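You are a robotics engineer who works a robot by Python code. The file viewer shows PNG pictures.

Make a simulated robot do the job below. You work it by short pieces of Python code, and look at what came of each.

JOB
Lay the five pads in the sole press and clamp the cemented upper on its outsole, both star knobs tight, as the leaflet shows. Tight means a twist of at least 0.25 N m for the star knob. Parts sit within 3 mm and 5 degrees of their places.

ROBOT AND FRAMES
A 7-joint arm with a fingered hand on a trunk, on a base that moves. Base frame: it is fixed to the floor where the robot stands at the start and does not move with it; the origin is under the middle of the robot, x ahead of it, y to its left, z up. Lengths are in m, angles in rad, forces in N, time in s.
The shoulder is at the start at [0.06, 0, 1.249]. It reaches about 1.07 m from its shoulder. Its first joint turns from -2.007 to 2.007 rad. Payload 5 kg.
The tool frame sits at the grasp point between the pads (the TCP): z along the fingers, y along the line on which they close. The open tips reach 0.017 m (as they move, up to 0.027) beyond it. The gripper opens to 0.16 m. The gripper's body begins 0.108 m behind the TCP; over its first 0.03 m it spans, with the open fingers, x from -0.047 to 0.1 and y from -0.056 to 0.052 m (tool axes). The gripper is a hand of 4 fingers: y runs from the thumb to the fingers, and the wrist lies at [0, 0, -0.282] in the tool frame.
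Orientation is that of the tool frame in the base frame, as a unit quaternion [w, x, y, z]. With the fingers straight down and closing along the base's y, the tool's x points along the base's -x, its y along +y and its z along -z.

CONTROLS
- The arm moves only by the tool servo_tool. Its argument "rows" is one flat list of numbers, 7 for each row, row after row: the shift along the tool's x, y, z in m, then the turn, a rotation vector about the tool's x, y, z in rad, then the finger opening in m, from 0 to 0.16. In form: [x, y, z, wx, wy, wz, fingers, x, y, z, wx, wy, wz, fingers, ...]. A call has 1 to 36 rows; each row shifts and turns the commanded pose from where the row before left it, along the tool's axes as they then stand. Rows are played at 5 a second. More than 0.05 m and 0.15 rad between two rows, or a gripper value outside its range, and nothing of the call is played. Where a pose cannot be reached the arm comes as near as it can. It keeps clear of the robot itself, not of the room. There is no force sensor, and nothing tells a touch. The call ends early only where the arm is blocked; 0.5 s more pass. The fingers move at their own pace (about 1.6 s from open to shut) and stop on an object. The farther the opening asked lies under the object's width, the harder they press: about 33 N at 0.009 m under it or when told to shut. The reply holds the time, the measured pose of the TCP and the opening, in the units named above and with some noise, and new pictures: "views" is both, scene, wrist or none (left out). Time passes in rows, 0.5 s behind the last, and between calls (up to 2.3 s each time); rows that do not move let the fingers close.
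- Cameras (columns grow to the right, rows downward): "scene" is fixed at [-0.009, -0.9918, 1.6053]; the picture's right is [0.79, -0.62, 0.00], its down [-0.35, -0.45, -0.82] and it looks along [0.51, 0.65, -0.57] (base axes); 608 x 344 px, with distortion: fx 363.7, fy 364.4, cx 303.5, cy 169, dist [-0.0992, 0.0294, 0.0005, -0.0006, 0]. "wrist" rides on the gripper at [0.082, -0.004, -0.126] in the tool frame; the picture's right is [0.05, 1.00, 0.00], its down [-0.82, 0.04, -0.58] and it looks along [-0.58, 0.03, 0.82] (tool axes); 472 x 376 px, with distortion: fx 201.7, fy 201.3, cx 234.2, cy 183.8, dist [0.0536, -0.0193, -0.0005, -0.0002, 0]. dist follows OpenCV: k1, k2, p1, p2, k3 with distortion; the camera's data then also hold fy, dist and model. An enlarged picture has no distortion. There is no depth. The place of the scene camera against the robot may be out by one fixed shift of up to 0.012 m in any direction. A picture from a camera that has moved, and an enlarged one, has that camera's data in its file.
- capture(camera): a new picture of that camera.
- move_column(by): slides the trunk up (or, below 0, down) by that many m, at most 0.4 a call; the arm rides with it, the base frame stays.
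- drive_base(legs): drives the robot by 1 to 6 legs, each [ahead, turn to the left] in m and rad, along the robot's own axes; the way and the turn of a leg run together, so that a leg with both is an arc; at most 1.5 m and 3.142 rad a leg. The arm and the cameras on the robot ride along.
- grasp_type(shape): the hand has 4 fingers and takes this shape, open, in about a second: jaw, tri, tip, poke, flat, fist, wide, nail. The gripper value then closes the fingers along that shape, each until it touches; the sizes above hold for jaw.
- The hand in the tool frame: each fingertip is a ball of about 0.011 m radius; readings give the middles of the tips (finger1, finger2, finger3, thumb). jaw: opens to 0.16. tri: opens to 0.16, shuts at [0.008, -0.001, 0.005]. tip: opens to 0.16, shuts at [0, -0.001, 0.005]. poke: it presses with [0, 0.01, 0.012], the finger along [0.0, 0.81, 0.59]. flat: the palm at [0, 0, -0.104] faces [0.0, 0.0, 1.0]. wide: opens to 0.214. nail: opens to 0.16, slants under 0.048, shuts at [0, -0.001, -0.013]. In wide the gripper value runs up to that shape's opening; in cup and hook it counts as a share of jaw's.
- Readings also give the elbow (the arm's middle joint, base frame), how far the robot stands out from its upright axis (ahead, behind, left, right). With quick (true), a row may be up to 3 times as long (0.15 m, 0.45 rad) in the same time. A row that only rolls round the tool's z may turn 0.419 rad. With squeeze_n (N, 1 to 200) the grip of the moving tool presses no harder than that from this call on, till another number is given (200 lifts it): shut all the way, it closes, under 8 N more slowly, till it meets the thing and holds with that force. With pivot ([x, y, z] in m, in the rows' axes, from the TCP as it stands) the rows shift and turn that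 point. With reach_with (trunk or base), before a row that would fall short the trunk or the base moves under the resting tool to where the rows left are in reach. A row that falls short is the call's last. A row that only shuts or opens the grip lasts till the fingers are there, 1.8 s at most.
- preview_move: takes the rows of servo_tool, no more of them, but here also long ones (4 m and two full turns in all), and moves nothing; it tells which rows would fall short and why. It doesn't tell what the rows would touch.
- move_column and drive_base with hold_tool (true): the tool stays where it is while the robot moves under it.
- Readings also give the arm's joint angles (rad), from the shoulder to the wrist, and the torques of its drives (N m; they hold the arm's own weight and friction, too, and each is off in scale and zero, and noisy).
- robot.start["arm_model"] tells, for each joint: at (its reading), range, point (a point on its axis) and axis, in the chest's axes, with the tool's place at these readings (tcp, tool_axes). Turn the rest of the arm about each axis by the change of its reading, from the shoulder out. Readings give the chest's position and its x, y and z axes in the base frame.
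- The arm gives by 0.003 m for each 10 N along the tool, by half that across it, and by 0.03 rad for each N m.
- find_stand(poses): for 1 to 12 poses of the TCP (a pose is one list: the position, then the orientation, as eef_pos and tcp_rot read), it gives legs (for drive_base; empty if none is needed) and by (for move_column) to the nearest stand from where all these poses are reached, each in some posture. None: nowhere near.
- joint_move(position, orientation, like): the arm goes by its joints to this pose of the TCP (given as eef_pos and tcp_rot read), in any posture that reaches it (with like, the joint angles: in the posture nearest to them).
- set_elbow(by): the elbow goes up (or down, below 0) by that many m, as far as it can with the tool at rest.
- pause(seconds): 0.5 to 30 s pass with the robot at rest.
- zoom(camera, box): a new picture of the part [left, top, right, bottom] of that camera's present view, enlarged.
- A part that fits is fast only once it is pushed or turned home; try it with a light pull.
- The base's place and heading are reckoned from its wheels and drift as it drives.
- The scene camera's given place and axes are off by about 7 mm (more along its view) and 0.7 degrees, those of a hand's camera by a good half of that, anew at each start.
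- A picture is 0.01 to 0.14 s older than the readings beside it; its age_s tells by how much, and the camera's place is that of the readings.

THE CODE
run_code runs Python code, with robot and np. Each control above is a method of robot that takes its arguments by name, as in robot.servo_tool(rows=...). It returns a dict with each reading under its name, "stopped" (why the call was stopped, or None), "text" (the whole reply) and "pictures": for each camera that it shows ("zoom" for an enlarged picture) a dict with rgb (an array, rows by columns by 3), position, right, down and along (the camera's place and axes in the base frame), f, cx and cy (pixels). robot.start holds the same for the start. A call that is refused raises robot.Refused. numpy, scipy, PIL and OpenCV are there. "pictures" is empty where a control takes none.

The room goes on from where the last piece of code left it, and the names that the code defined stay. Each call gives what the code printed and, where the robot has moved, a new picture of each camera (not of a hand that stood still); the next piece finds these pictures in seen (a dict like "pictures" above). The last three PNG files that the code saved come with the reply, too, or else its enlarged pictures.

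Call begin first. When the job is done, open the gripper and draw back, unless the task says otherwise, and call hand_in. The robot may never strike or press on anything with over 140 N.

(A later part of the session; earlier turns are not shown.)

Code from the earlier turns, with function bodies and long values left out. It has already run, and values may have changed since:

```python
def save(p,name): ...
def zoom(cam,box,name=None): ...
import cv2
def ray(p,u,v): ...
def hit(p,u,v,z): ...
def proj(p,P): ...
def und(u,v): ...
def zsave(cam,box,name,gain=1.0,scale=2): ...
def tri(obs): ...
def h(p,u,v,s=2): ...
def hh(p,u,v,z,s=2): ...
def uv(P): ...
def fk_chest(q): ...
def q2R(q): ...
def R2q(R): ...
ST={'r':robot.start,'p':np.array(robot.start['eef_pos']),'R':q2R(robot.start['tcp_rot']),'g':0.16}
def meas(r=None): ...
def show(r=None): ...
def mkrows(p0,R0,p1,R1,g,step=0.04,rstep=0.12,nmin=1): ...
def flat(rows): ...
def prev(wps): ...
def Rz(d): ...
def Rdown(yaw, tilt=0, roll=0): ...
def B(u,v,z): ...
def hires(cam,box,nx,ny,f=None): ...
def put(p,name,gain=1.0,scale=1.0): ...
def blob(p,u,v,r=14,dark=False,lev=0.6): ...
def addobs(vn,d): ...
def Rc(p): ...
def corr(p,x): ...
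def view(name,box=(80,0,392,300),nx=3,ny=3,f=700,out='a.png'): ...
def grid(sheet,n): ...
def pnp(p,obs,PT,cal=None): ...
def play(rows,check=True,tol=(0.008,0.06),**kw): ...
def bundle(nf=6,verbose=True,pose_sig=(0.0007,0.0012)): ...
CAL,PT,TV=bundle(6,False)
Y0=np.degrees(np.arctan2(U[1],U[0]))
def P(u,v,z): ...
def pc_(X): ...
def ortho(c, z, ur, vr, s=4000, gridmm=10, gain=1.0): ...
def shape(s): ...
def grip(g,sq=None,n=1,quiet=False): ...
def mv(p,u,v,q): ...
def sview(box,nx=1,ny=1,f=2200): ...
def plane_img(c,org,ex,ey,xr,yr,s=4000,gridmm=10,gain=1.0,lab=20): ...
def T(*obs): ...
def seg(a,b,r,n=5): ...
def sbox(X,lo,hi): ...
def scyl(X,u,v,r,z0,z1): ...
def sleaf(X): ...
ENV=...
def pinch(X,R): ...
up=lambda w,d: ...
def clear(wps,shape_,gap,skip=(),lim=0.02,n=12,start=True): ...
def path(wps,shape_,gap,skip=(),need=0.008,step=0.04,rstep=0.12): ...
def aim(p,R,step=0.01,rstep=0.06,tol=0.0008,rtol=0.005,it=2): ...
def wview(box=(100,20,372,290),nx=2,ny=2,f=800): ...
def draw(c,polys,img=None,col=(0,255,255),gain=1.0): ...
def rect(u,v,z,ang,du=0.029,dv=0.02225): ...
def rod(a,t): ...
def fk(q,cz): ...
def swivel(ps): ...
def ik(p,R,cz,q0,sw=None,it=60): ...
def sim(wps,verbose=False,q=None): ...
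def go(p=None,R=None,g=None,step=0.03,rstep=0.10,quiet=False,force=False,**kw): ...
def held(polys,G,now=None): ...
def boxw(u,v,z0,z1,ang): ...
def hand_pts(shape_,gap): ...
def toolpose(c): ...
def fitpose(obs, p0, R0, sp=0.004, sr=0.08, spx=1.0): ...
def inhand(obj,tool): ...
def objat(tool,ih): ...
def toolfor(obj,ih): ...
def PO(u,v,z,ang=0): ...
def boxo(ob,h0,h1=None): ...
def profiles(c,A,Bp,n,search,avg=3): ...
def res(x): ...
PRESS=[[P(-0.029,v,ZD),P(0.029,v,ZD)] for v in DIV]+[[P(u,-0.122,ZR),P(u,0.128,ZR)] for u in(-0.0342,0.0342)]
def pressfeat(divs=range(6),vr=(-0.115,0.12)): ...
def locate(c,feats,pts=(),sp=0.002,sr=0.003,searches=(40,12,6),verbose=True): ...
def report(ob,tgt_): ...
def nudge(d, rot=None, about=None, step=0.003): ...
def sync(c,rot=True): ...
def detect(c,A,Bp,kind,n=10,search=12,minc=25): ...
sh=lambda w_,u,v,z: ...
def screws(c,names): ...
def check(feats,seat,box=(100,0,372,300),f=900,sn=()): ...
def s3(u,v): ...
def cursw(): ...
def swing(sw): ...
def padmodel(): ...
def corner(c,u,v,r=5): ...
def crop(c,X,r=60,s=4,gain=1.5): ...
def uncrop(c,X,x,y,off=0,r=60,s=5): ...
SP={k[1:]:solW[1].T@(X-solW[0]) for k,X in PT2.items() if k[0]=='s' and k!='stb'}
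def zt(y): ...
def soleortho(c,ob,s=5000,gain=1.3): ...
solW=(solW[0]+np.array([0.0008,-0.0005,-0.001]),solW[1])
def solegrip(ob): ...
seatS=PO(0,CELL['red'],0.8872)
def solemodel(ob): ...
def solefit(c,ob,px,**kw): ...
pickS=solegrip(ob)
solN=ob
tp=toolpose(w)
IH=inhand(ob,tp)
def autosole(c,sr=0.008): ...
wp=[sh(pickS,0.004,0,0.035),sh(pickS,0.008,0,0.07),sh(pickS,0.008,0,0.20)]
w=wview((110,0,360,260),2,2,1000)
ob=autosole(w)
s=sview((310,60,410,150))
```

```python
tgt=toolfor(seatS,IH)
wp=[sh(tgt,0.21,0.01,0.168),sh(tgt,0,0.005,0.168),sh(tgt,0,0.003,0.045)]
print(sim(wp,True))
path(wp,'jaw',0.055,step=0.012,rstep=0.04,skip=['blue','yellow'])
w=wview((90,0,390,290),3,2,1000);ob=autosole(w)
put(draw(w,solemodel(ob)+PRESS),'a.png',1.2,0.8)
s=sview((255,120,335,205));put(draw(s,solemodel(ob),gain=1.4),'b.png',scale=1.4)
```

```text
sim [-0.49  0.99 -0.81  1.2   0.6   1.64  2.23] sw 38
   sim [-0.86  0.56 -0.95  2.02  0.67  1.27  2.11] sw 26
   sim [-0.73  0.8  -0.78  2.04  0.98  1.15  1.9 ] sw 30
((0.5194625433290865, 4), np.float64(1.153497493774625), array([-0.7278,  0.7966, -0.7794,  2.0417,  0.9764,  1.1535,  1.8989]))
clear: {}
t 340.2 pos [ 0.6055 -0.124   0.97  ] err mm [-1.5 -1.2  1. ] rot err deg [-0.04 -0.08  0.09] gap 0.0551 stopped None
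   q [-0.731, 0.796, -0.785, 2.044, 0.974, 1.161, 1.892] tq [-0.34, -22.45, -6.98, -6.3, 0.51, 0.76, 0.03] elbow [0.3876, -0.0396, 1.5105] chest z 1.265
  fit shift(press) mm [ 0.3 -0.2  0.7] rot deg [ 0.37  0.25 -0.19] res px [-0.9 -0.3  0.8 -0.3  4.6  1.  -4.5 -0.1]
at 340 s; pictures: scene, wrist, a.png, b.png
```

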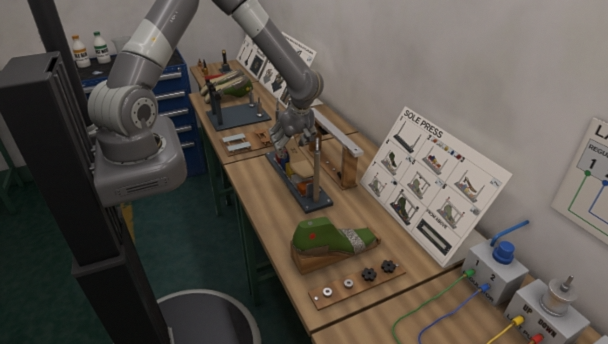

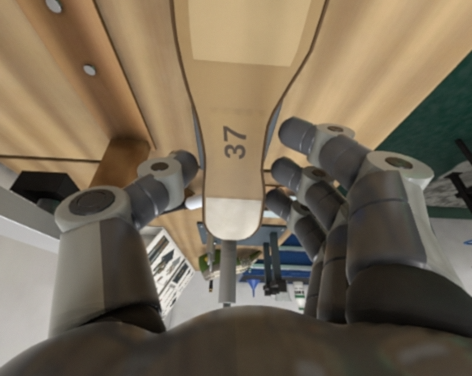

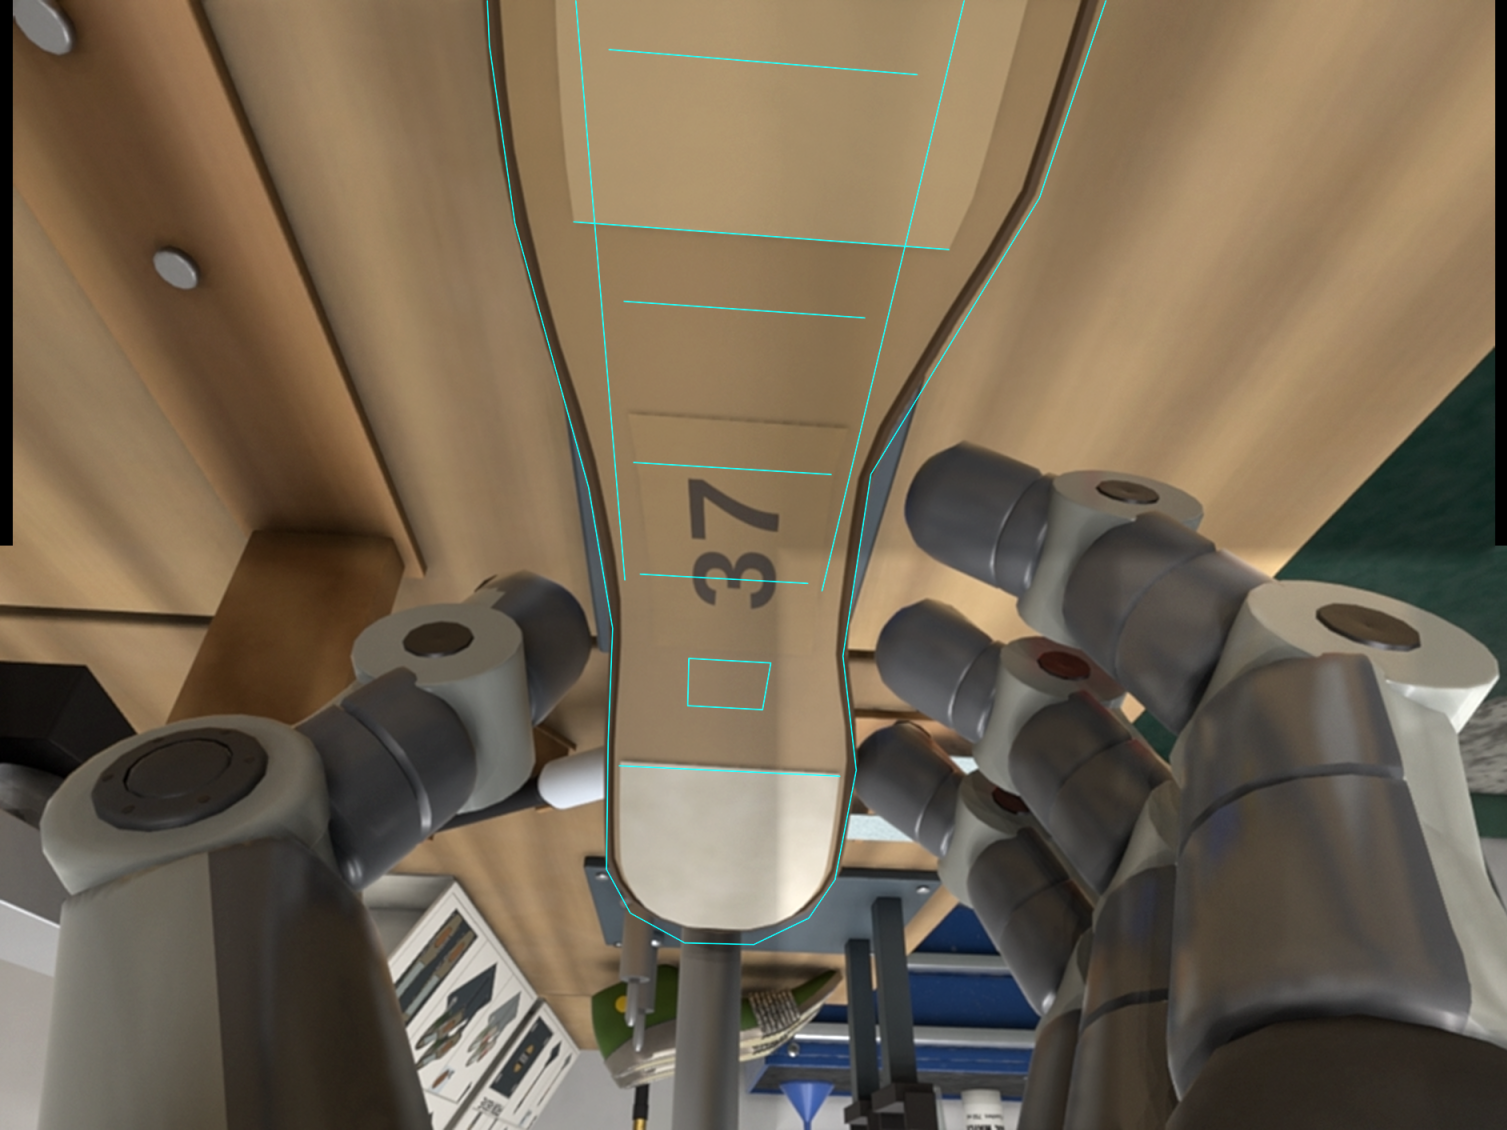

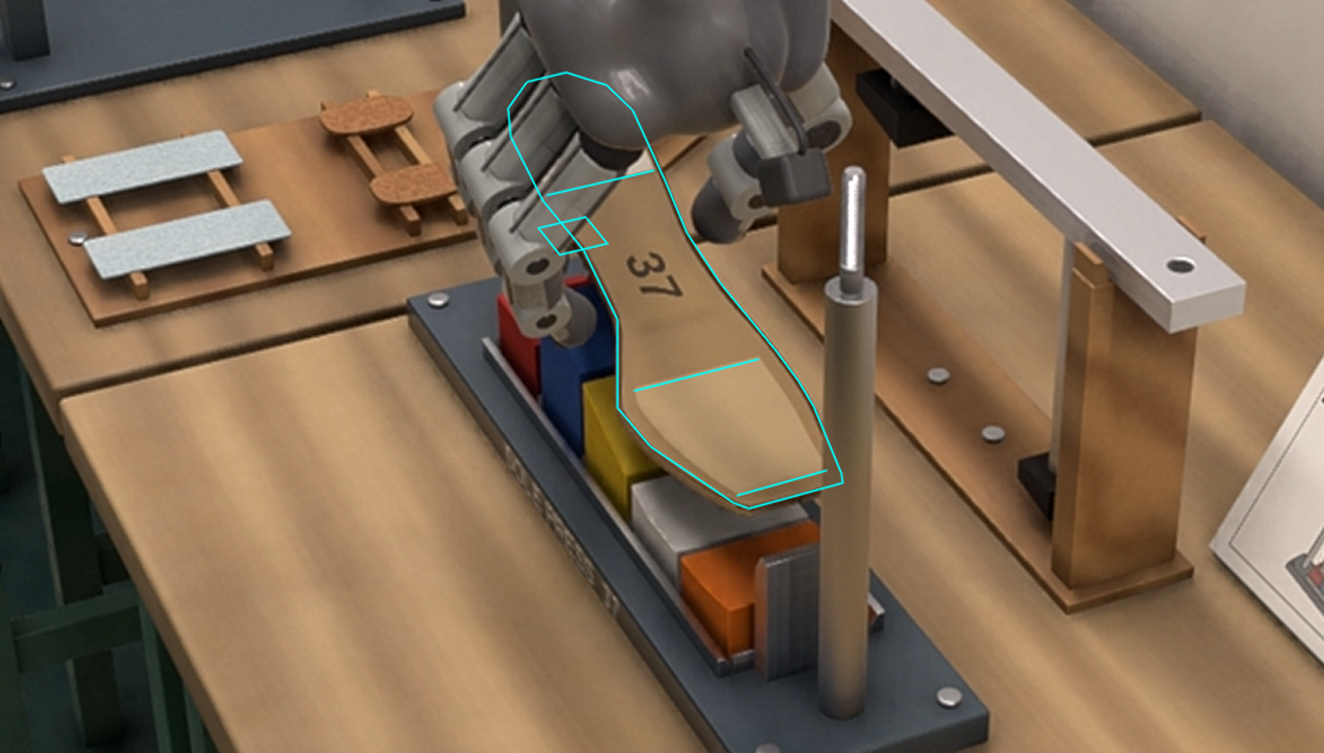

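```python
def postfeat(c,v,z0,z1,r=0.009,n=8):
    C=P(0,v,0);d=c['position']-C;d[2]=0;L=np.linalg.norm(d);d/=L;t=np.array([-d[1],d[0],0]);a=r/L
    return [(C+r*(a*d+s*np.sqrt(1-a*a)*t)+[0,0,z0],C+r*(a*d+s*np.sqrt(1-a*a)*t)+[0,0,z1],'edge',n) for s in(-1,1)]
# measure the post's radius in the located views
for k in ['v3','v4','v2','pads']:
    c=TV[k]
    for v in (0.1552,-0.1552):
        o=[]
        for A,Bp,kind,n in postfeat(c,v,0.93,1.03):
            dd=detect(c,A,Bp,kind,n,8);X=np.array([A+(Bp-A)*t for t,_,_ in dd])
            if len(dd)>3: o.append(np.median([((oo-proj(c,x)[0])@nn)*((x-c['position'])@c['along'])/c['f']*1000 for (t,oo,nn),x in zip(dd,X)]))
        print(k,v,np.round(o,2))
def solecheck(zr=(0.95,1.03)):
    w=wview((20,0,390,300),3,2,900);pts=screws(w,['S1','S2']);c=locate(w,postfeat(w,0.1552,*zr),pts=pts,searches=(20,8,5),sr=0.002)
    print('  screw res',[np.round(proj(c,X)[0]-o,1) for X,o in pts])
    ob=objat(toolpose(c),IH);e,er=report(ob,seatS);print('  toe at',np.round(pc_(ob[0]+ob[1]@SP['notch'])*1000,1),' (cmd frame:',np.round(pc_(objat((ST['p'],ST['R']),IH)[0])*1000,1),')');return c,ob,e,er
c,ob,e,er=solecheck((0.965,1.03))
put(draw(c,solemodel(ob)+[f[:2] for f in postfeat(c,0.1552,0.95,1.05)]+[[P(0.116,-0.05,0.854),P(0.116,0.158,0.854)],[P(-0.049,0,0.864),P(-0.049,0.187,0.864)],[P(0.049,0,0.864),P(0.049,0.187,0.864)]]),'a.png',1.2,0.7)
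```

```text
v3 0.1552 [ 0.01 -0.23]
v3 -0.1552 [ 0.21 -0.19]
v4 0.1552 [-0.03 -0.18]
v4 -0.1552 [ 0.22 -0.02]
v2 0.1552 [-0.18 -0.07]
v2 -0.1552 [-0.06 -0.35]
pads 0.1552 [-0.07 -0.2 ]
pads -0.1552 []
  locate n 11 inl 10 med px 0.41 shift mm [0.5  0.11 1.13] mrad [ 0.1 -0.4  0.1]
  screw res [array([-0.1,  0. ])]
  object - target: mm [-0.95  0.73 45.23] deg [0.04 0.02 0.14]
  toe at [  -1.1 -116.8  938.6]  (cmd frame: [ -0.  104.1 932.2] )
at 340 s; pictures: a.png
```

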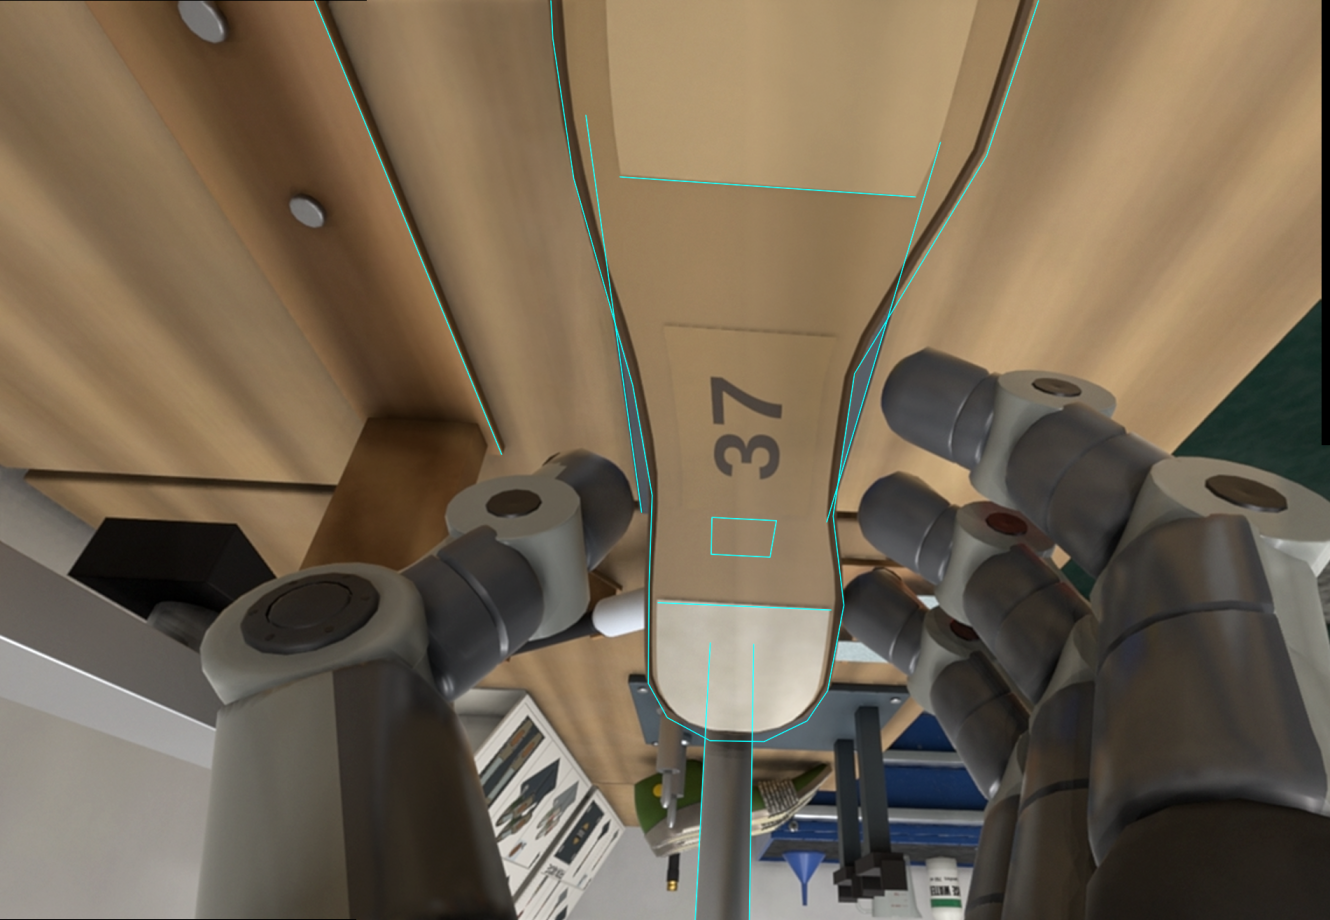

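```python
nudge((0.9,-0.2,-30),step=0.005)
c,ob,e,er=solecheck((0.95,1.03))
s=sview((260,130,335,205));put(draw(s,solemodel(ob),gain=1.4),'b.png',scale=1.6)
put(draw(c,solemodel(ob)+PRESS+padmodel()),'a.png',1.2,0.7)
```

```text
locate n 12 inl 12 med px 0.35 shift mm [ 0.57 -0.85 -1.17] mrad [-0.1  0.2 -0.5]
  screw res [array([0.3, 0. ]), array([-0.5, -0.1])]
  object - target: mm [ 0.55  1.27 15.6 ] deg [ 0.04 -0.04  0.11]
  toe at [   0.3 -116.3  909. ]  (cmd frame: [  0.9 103.9 902.2] )
at 342 s; pictures: scene, wrist, b.png, a.png
```

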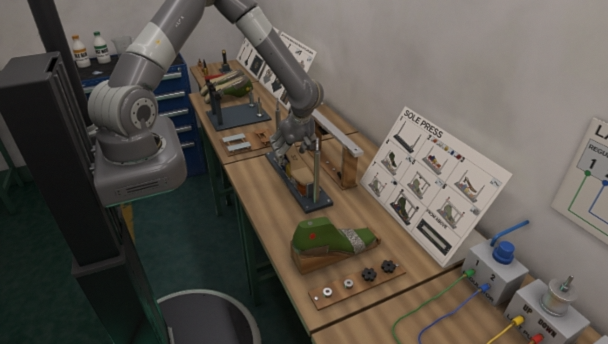

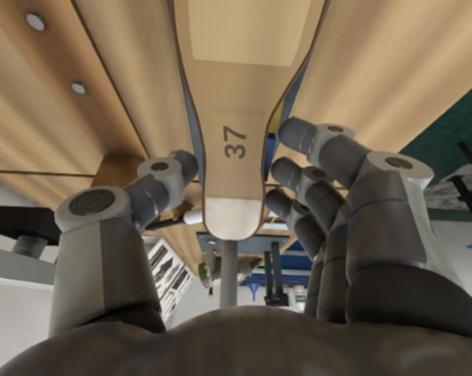

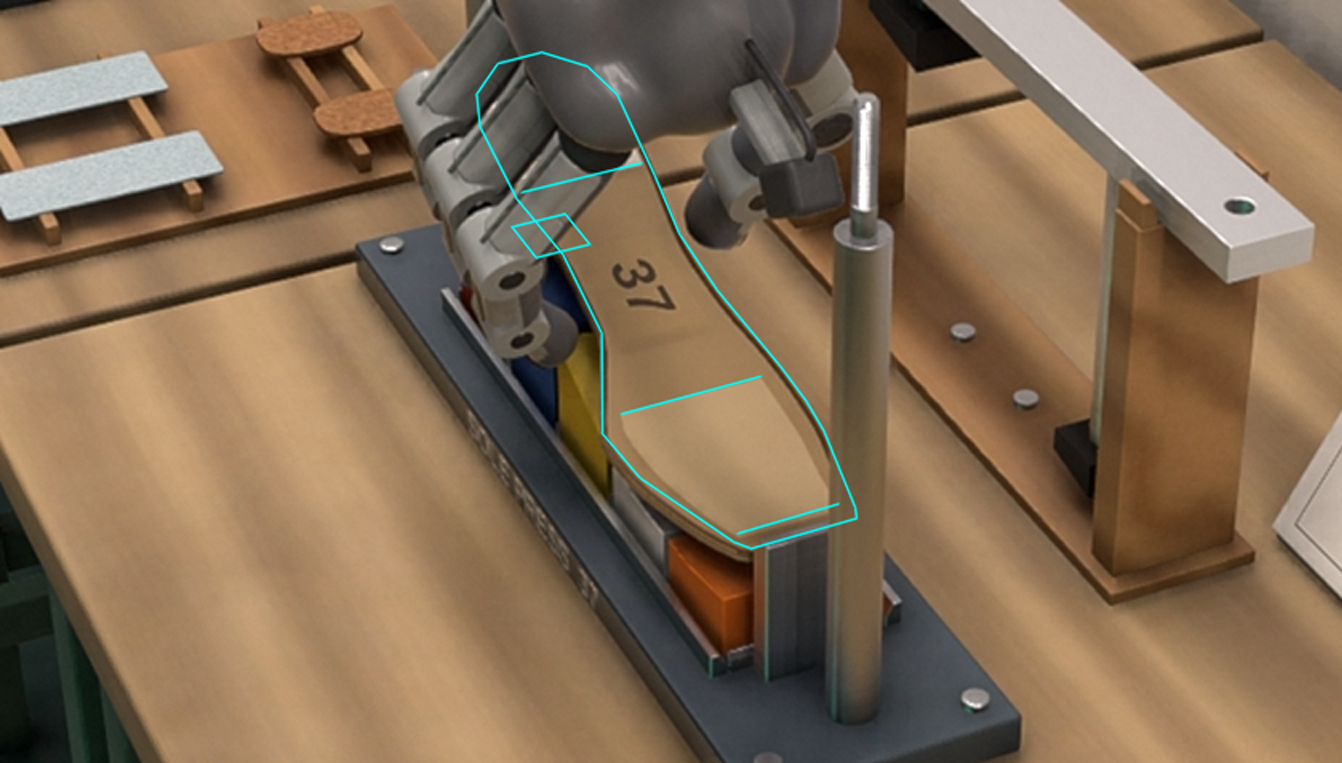

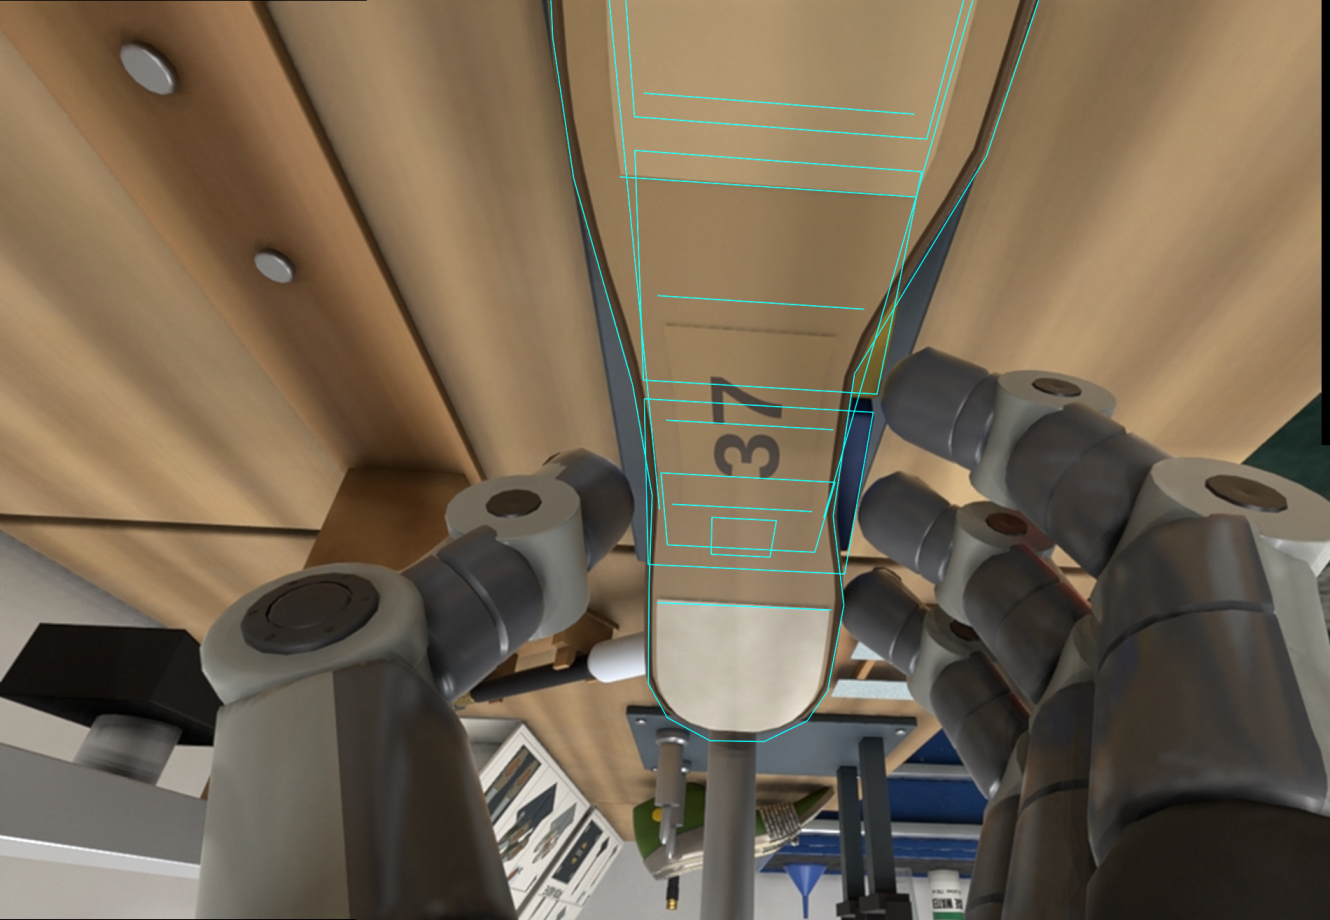

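```python
def track(c,ref,pxs,r=30,s=25):
    out=[]
    for u,v in pxs:
        t=cv2.getRectSubPix(ref['rgb'],(2*r+1,2*r+1),(float(u),float(v)))
        u2=(u-ref['cx'])/ref['f']*c['f']+c['cx'];v2=(v-ref['cy'])/ref['f']*c['f']+c['cy']
        a=cv2.getRectSubPix(c['rgb'],(2*(r+s)+1,2*(r+s)+1),(float(u2),float(v2)))
        g=lambda im:cv2.Laplacian(cv2.GaussianBlur(cv2.cvtColor(im,cv2.COLOR_RGB2GRAY).astype(np.float32),(0,0),2),cv2.CV_32F)
        m=cv2.matchTemplate(g(a),g(t),cv2.TM_CCOEFF_NORMED);y,x=np.unravel_index(m.argmax(),m.shape);out.append((int(x-s),int(y-s),round(float(m.max()),2)))
    return out
ref=c;tpx=[proj(c,ob[0]+ob[1]@np.array(x))[0] for x in (SP['ph+'],SP['ph-'],(0.002,-0.08,zt(-0.08)),(0,0.019,0.062),SP['w+'],SP['w-'])]
nudge((-0.5,-1.1,-8));c,ob,e,er=solecheck((0.95,1.02));print(track(c,ref,tpx));show()
nudge((-e[0]*600,-e[1]*600,-4));c,ob,e,er=solecheck((0.95,1.02));print(track(c,ref,tpx));show()
nudge((-e[0]*500,-e[1]*500,-2.5));c,ob,e,er=solecheck((0.95,1.02));print(track(c,ref,tpx));show()
s=sview((260,130,335,210));put(draw(s,solemodel(ob),gain=1.4),'b.png',scale=1.6)
```

```text
locate n 14 inl 13 med px 0.49 shift mm [ 0.23 -1.69 -0.05] mrad [ 0.  -0.2 -0.4]
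  screw res [array([ 0.3, -0.1]), array([-0.5,  0.1])]
  object - target: mm [ 1.01 -0.7   7.26] deg [-0.07  0.03  0.13]
  toe at [   0.9 -118.2  901.1]  (cmd frame: [  0.4 102.8 894.2] )
[(0, 0, 0.95), (0, 0, 0.89), (0, 0, 0.96), (2, 0, 0.99), (0, 0, 0.98), (0, 0, 0.99)]
t 342.9 pos [ 0.6073 -0.1262  0.932 ] err mm [ 0.2 -2.1  1. ] rot err deg [-0.04 -0.08  0.09] gap 0.055 stopped None
   q [-0.7, 0.881, -0.749, 2.025, 1.063, 1.147, 1.827] tq [-0.65, -22.91, -7.14, -5.42, 0.36, 0.87, -0.03] elbow [0.4061, -0.0362, 1.4865] chest z 1.2645
  locate n 12 inl 11 med px 0.32 shift mm [ 1.76 -0.64 -0.74] mrad [-0.1  0.  -0.7]
  screw res [array([ 0.3, -0. ]), array([-0.4, -0. ])]
  object - target: mm [-0.68  0.33  3.94] deg [-0.05 -0.02  0.09]
  toe at [  -1.  -117.2  897.7]  (cmd frame: [ -0.2 103.2 890.2] )
[(-1, 0, 0.95), (1, 0, 0.89), (0, 0, 0.95), (-3, -3, 0.98), (0, -1, 0.92), (0, -1, 0.89)]
t 343.7 pos [ 0.6057 -0.1252  0.9282] err mm [-0.9 -1.6  1.2] rot err deg [-0.04 -0.08  0.09] gap 0.055 stopped None
   q [-0.7, 0.887, -0.744, 2.03, 1.075, 1.141, 1.82] tq [-0.89, -22.55, -6.56, -5.09, 0.49, 0.93, 0.06] elbow [0.4079, -0.0379, 1.4879] chest z 1.2646
  locate n 12 inl 11 med px 0.38 shift mm [ 0.27 -1.88 -0.65] mrad [-0.3 -0.4 -0.2]
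  screw res [array([0.2, 0.1]), array([-0.5, -0.2])]
  object - target: mm [-0.17  0.69  2.92] deg [-0.09  0.03  0.05]
  toe at [  -0.7 -116.8  896.8]  (cmd frame: [  0.1 103.1 887.7] )
[(1, 2, 0.95), (6, 2, 0.89), (3, 2, 0.94), (0, -3, 0.97), (2, 1, 0.95), (2, -1, 0.83)]
t 344.2 pos [ 0.6068 -0.1255  0.9265] err mm [-0.1 -1.7  2. ] rot err deg [-0.04 -0.08  0.09] gap 0.0545 stopped None
   q [-0.698, 0.89, -0.742, 2.025, 1.077, 1.14, 1.822] tq [0.01, -22.56, -6.91, -5.89, 0.53, 0.72, 0.01] elbow [0.4132, -0.0371, 1.4846] chest z 1.2646
at 344 s; pictures: scene, wrist, b.png
```

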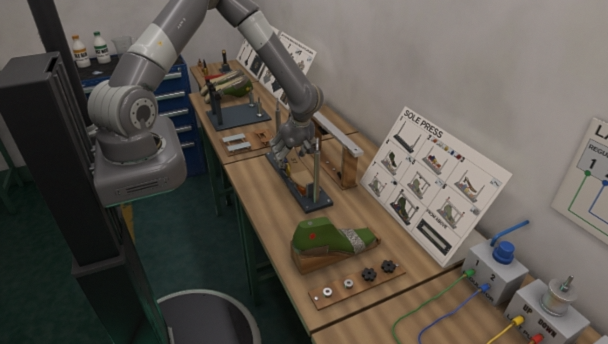

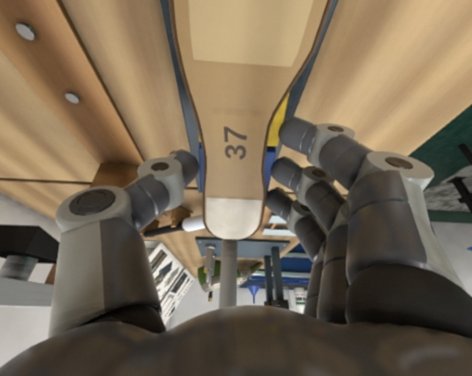

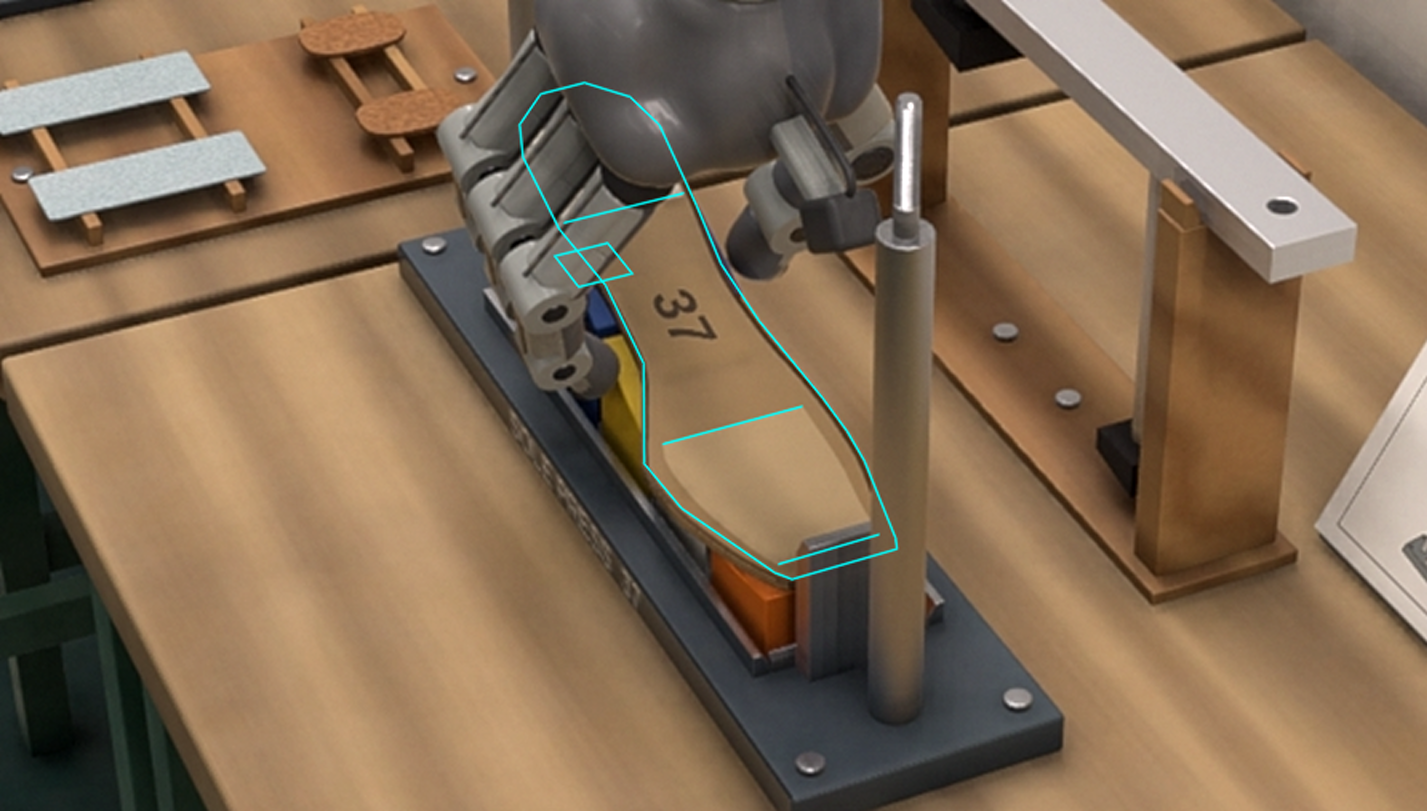

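```python
grip(0.060,n=2);grip(0.070)
w=wview((20,0,390,300),3,2,900);print(track(w,ref,tpx))
nudge((0,-8,45),step=0.006)
path([(P(-0.03,0.0,1.06),Rdown(Y0+90,0)),(P(-0.02,0.02,1.12),Rdown(Y0+90,-28))],'jaw',0.07,step=0.02,rstep=0.07,skip=['blue','yellow'])
grip(0.13)
w=wview((140,40,330,290),2,3,1200);c=locate(w,postfeat(w,0.1552,0.90,1.0),pts=screws(w,['NF','NB','FF','FB']),searches=(15,6));sync(c);TV['sole1']=c
put(draw(c,solemodel(seatS)),'a.png',1.1,0.9)
s=sview((260,130,335,210));put(draw(s,solemodel(seatS),gain=1.4),'b.png',scale=1.6);TV['sole1s']=s
```

```text
gap 0.0592 tips [[0.0306, 0.0411, 0.0054], [0.0003, 0.0405, 0.0065], [-0.0304, 0.0398, 0.0059], [-0.0008, -0.042, 0.0039]]
gap 0.0687 tips [[0.0306, 0.0451, 0.0055], [-0.0005, 0.0449, 0.005], [-0.0297, 0.0448, 0.0062], [-0.0008, -0.0479, 0.0034]]
[(2, 6, 0.94), (9, 5, 0.89), (5, 7, 0.94), (0, 1, 0.97), (3, 6, 0.95), (4, 4, 0.62)]
clear: {}
t 351.2 pos [ 0.5812 -0.1394  1.1213] err mm [-0.6 -1.7  1.3] rot err deg [0.02 0.16 0.08] gap 0.0688 stopped None
   q [-1.463, 0.967, -1.367, 1.861, 0.108, 1.381, 2.69] tq [0.74, -19.11, -11.18, -6.5, -0.89, -0.24, 0.02] elbow [0.2598, 0.1351, 1.4755] chest z 1.2646
gap 0.1298 tips [[0.0299, 0.0746, 0.0076], [0.0005, 0.0747, 0.0062], [-0.0302, 0.0749, 0.0063], [0.0005, -0.0773, 0.0043]]
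  locate n 15 inl 15 med px 0.38 shift mm [ 1.11 -0.73  0.54] mrad [-0.5  0.1 -1. ]
  sync mm [-0.2 -1.5  0.6] deg [ 0.06  0.16 -0.03]
at 353 s; pictures: scene, wrist, a.png, b.png
```

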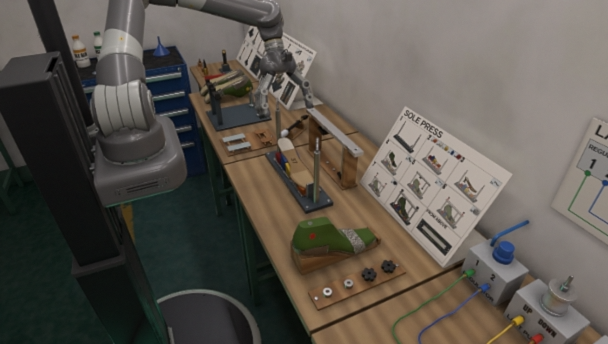

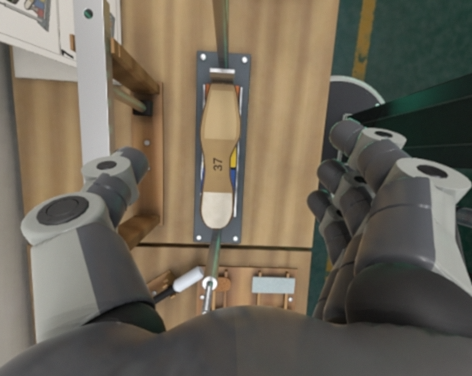

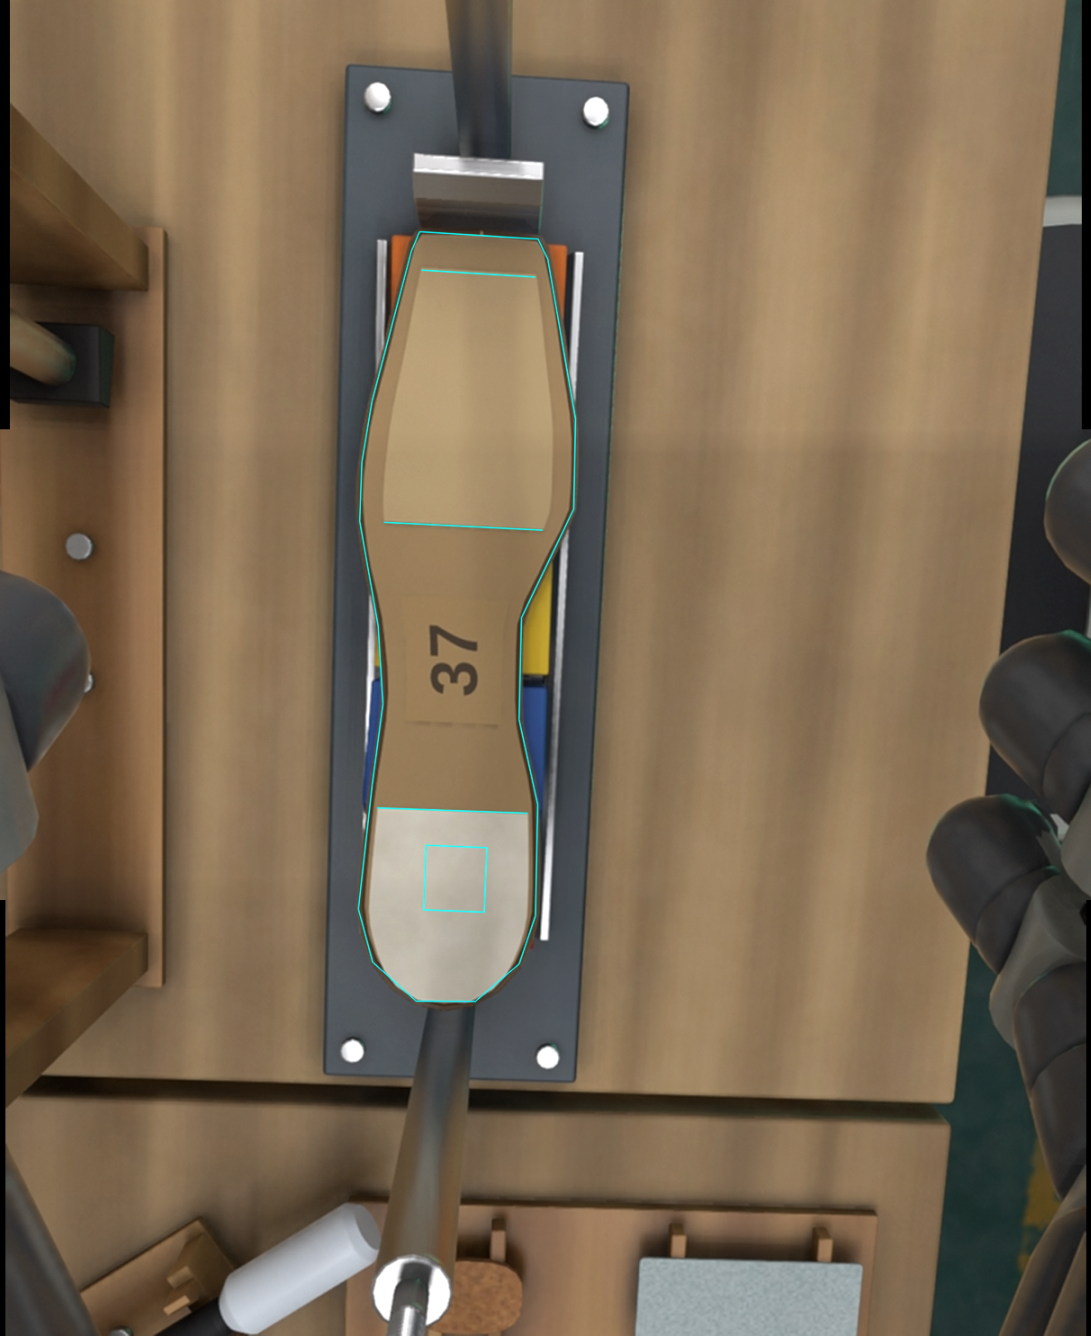

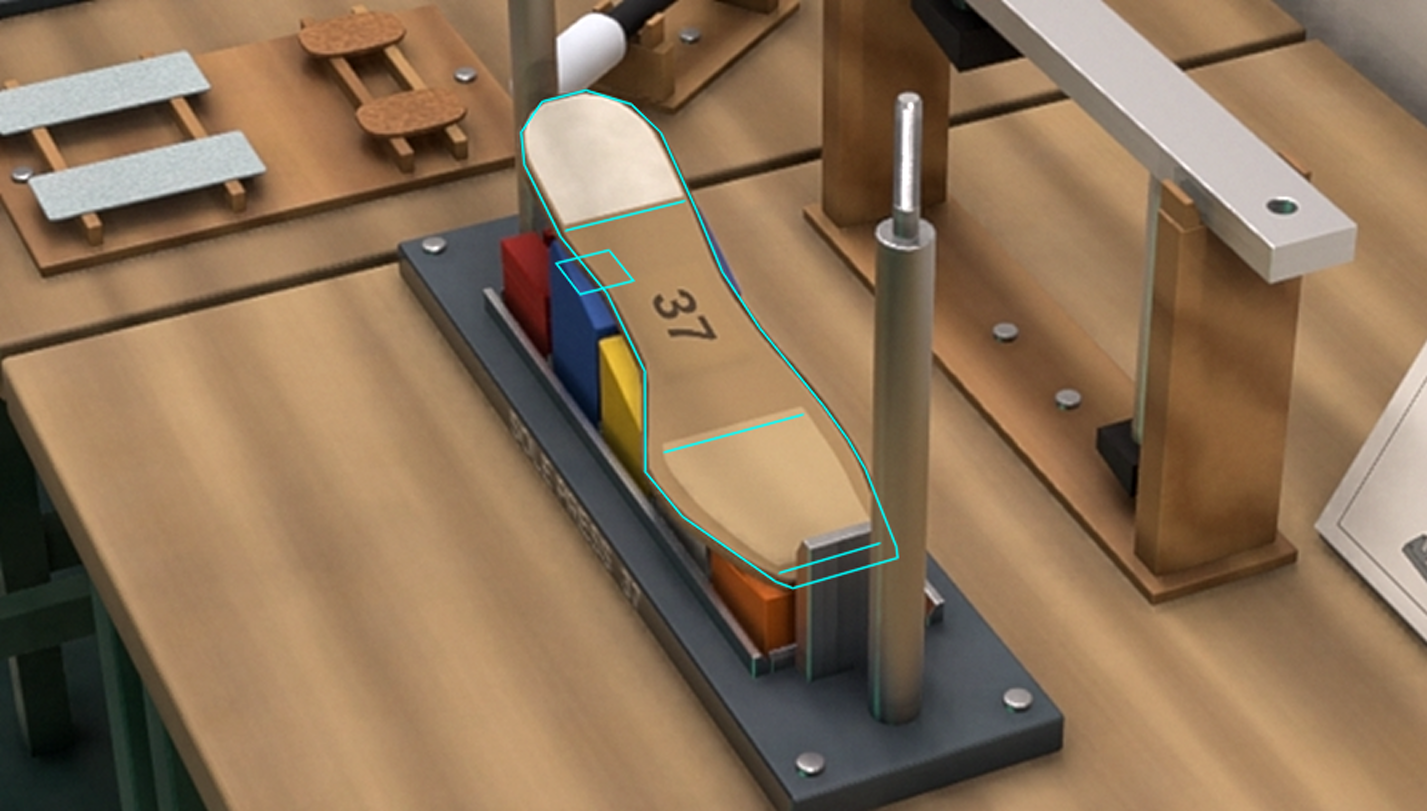

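```python
c=TV['sole1'];s=TV['sole1s'];k1=1/0.9;k2=1/1.6
obs=[(c,SP[k],corner(c,*(np.array(o)*k1),r=4)) for k,o in {'pt+':(421,268),'pt-':(535,274),'ph+':(384,521),'ph-':(544,530),'w+':(376,808),'w-':(528,813)}.items()]
obs+=[(s,SP[k],corner(s,*(np.array(o)*k2),r=3)) for k,o in {'ph+':(803,407),'ph-':(665,444),'w+':(682,197),'w-':(566,225)}.items()]
soleP=fitpose(obs,*seatS,sp=0.01,sr=0.05);print(pc_(soleP[0]))
grip(0.04)
wp=[(P(-0.12,0.05,1.08),Rdown(Y0+85,10)),(P(-0.10,0.12,0.98),Rdown(Y0+72,45)),(P(-0.10,0.12,0.935),Rdown(Y0+72,48))]
print(sim(wp,True));clear(wp,'jaw',0.04)
```

```text
fit shift(press) mm [-0.2 -0.1  3.5] rot deg [ 0.28  0.12 -0.01] res px [ 0.1 -0.1  0.2 -0.3 -0.8  0.   0.2 -0.2 -0.   0.3  0.2  0.7  0.7  1.1  0.4  1.2  0.2  0.2 -1.2 -1.5]
[-0.0002  0.101   0.8907]
gap 0.0413 tips [[0.0298, 0.0297, 0.0062], [-0.0005, 0.0307, 0.0066], [-0.0301, 0.0296, 0.0061], [-0.0003, -0.0329, 0.0035]]
   sim [-1.53  0.5  -1.39  2.35  0.63  1.03  2.45] sw 29
   sim [-0.8   0.73 -0.7   2.49  1.58  1.37  1.47] sw 26
   sim [-0.7   0.9  -0.58  2.45  1.64  1.52  1.29] sw 28
((0.07203200309983426, 4), np.float64(0.9605582702299678), array([-0.6981,  0.8965, -0.5823,  2.4506,  1.6365,  1.5161,  1.287 ]))
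clear: {}
at 355 s; pictures: scene, wrist
```

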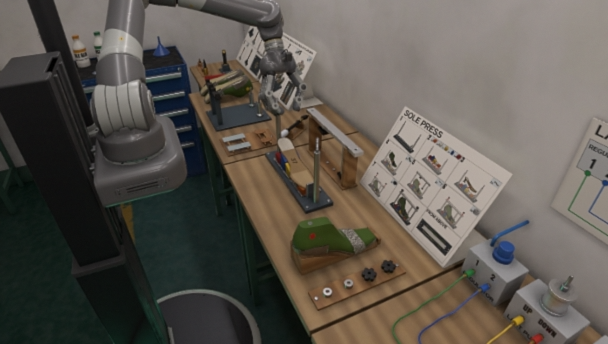

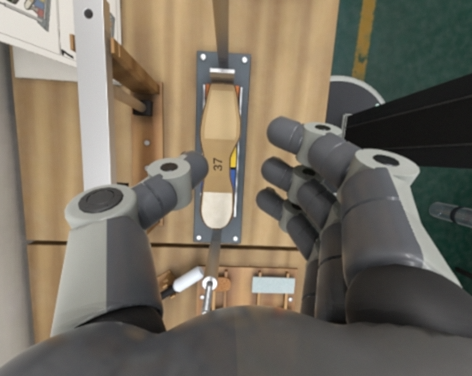

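```python
wp=[(P(-0.11,0.05,1.08),Rdown(Y0+85,10)),(P(-0.095,0.12,0.98),Rdown(Y0+75,42)),(P(-0.095,0.12,0.935),Rdown(Y0+75,46))]
print(sim(wp))
path(wp,'jaw',0.04,step=0.015,rstep=0.06)
w=wview((0,0,260,220),3,3,1000);TV['side1']=w
put(cv2.rotate(w['rgb'],cv2.ROTATE_180),'a.png',1.4,0.9)
```

```text
((0.11565554193147998, 4), np.float64(0.9852633123765614), array([-0.7083,  0.8804, -0.6022,  2.4132,  1.5836,  1.457 ,  1.3434]))
clear: {}
t 361.4 pos [ 0.5308 -0.0233  0.9361] err mm [-0.1  0.2  1.1] rot err deg [-0.14  0.05  0.37] gap 0.0413 stopped None
   q [-0.723, 0.885, -0.618, 2.41, 1.574, 1.468, 1.346] tq [-0.31, -20.1, -4.76, -1.56, 0.34, 1.26, 0.05] elbow [0.4063, -0.0271, 1.4879] chest z 1.2645
at 361 s; pictures: scene, wrist, a.png
```

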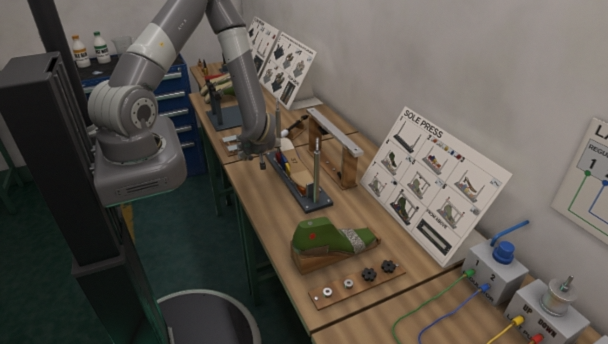

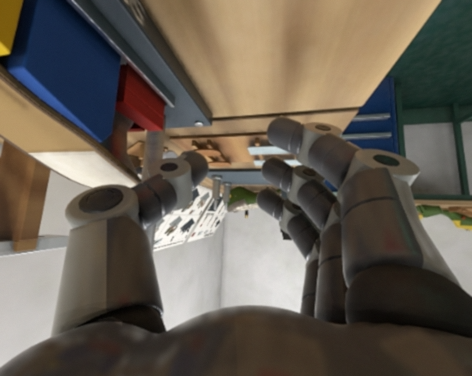

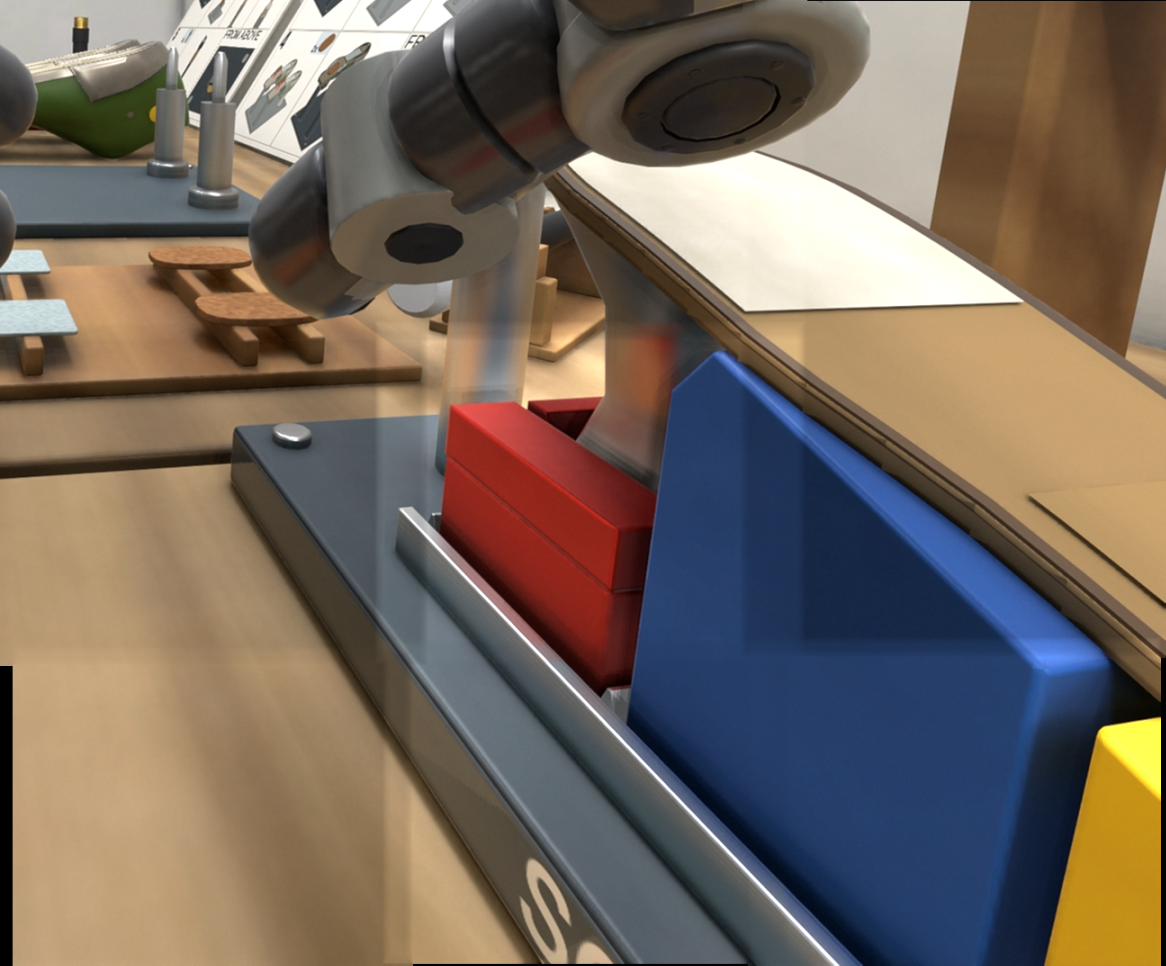

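```python
ENV.pop('blue');ENV.pop('yellow')
ENV['sole']=lambda X:np.minimum.reduce([sbox(X,(-0.037,-0.12,0.85),(0.037,0.0,0.91)),sbox(X,(-0.03,0.0,0.85),(0.03,0.06,0.935)),sbox(X,(-0.03,0.06,0.85),(0.03,0.125,0.96))])
wp=[(P(-0.10,0.11,0.99),Rdown(Y0+78,38)),(P(-0.11,0.03,1.10),Rdown(Y0+88,5)),(P(-0.10,-0.15,1.15),Rdown(Y0+95,0)),(P(-0.04,-0.37,1.07),Rdown(Y0+90,10))]
print(sim(wp,True))
path(wp,'jaw',0.04,step=0.025,rstep=0.08)
grip(0.15)
p=view('u1',box=(60,0,412,230),nx=3,ny=2,f=900,out='a.png')
wp=[(P(-0.05,-0.358,1.07),Rdown(Y0+180,-15))]
print(sim(wp,True))
path(wp,'jaw',0.15,step=0.025,rstep=0.09)
p=view('u2',box=(100,0,372,300),nx=2,ny=3,f=900,out='b.png')
```

```text
sim [-0.89  0.67 -0.8   2.44  1.41  1.24  1.65] sw 27
   sim [-1.54  0.44 -1.39  2.29  0.42  1.03  2.58] sw 26
   sim [-1.34  0.28 -1.58  2.24  0.06  1.09  2.29] sw 18
   sim [-0.07  0.7  -0.91  1.82  0.37  1.33  1.59] sw 31
((0.12580681532423732, 4), np.float64(0.9554334300177413), array([-0.0684,  0.6958, -0.9133,  1.8216,  0.3731,  1.3265,  1.5858]))
clear: {'sole': (2.5, 'thumb', 0, 0.0)}
Traceback (most recent call last):
  File "code87", line 5, in <module>
    path(wp,'jaw',0.04,step=0.025,rstep=0.08)
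    ~~~~^^^^^^^^^^^^^^^^^^^^^^^^^^^^^^^^^^^^^
  File "code29", line 17, in path
    if clear(wps,shape_,gap,skip)<need: raise RuntimeError('too near')
                                        ^^^^^^^^^^^^^^^^^^^^^^^^^^^^^^
RuntimeError: too near
at 361 s; pictures: none, as the robot has not moved
```

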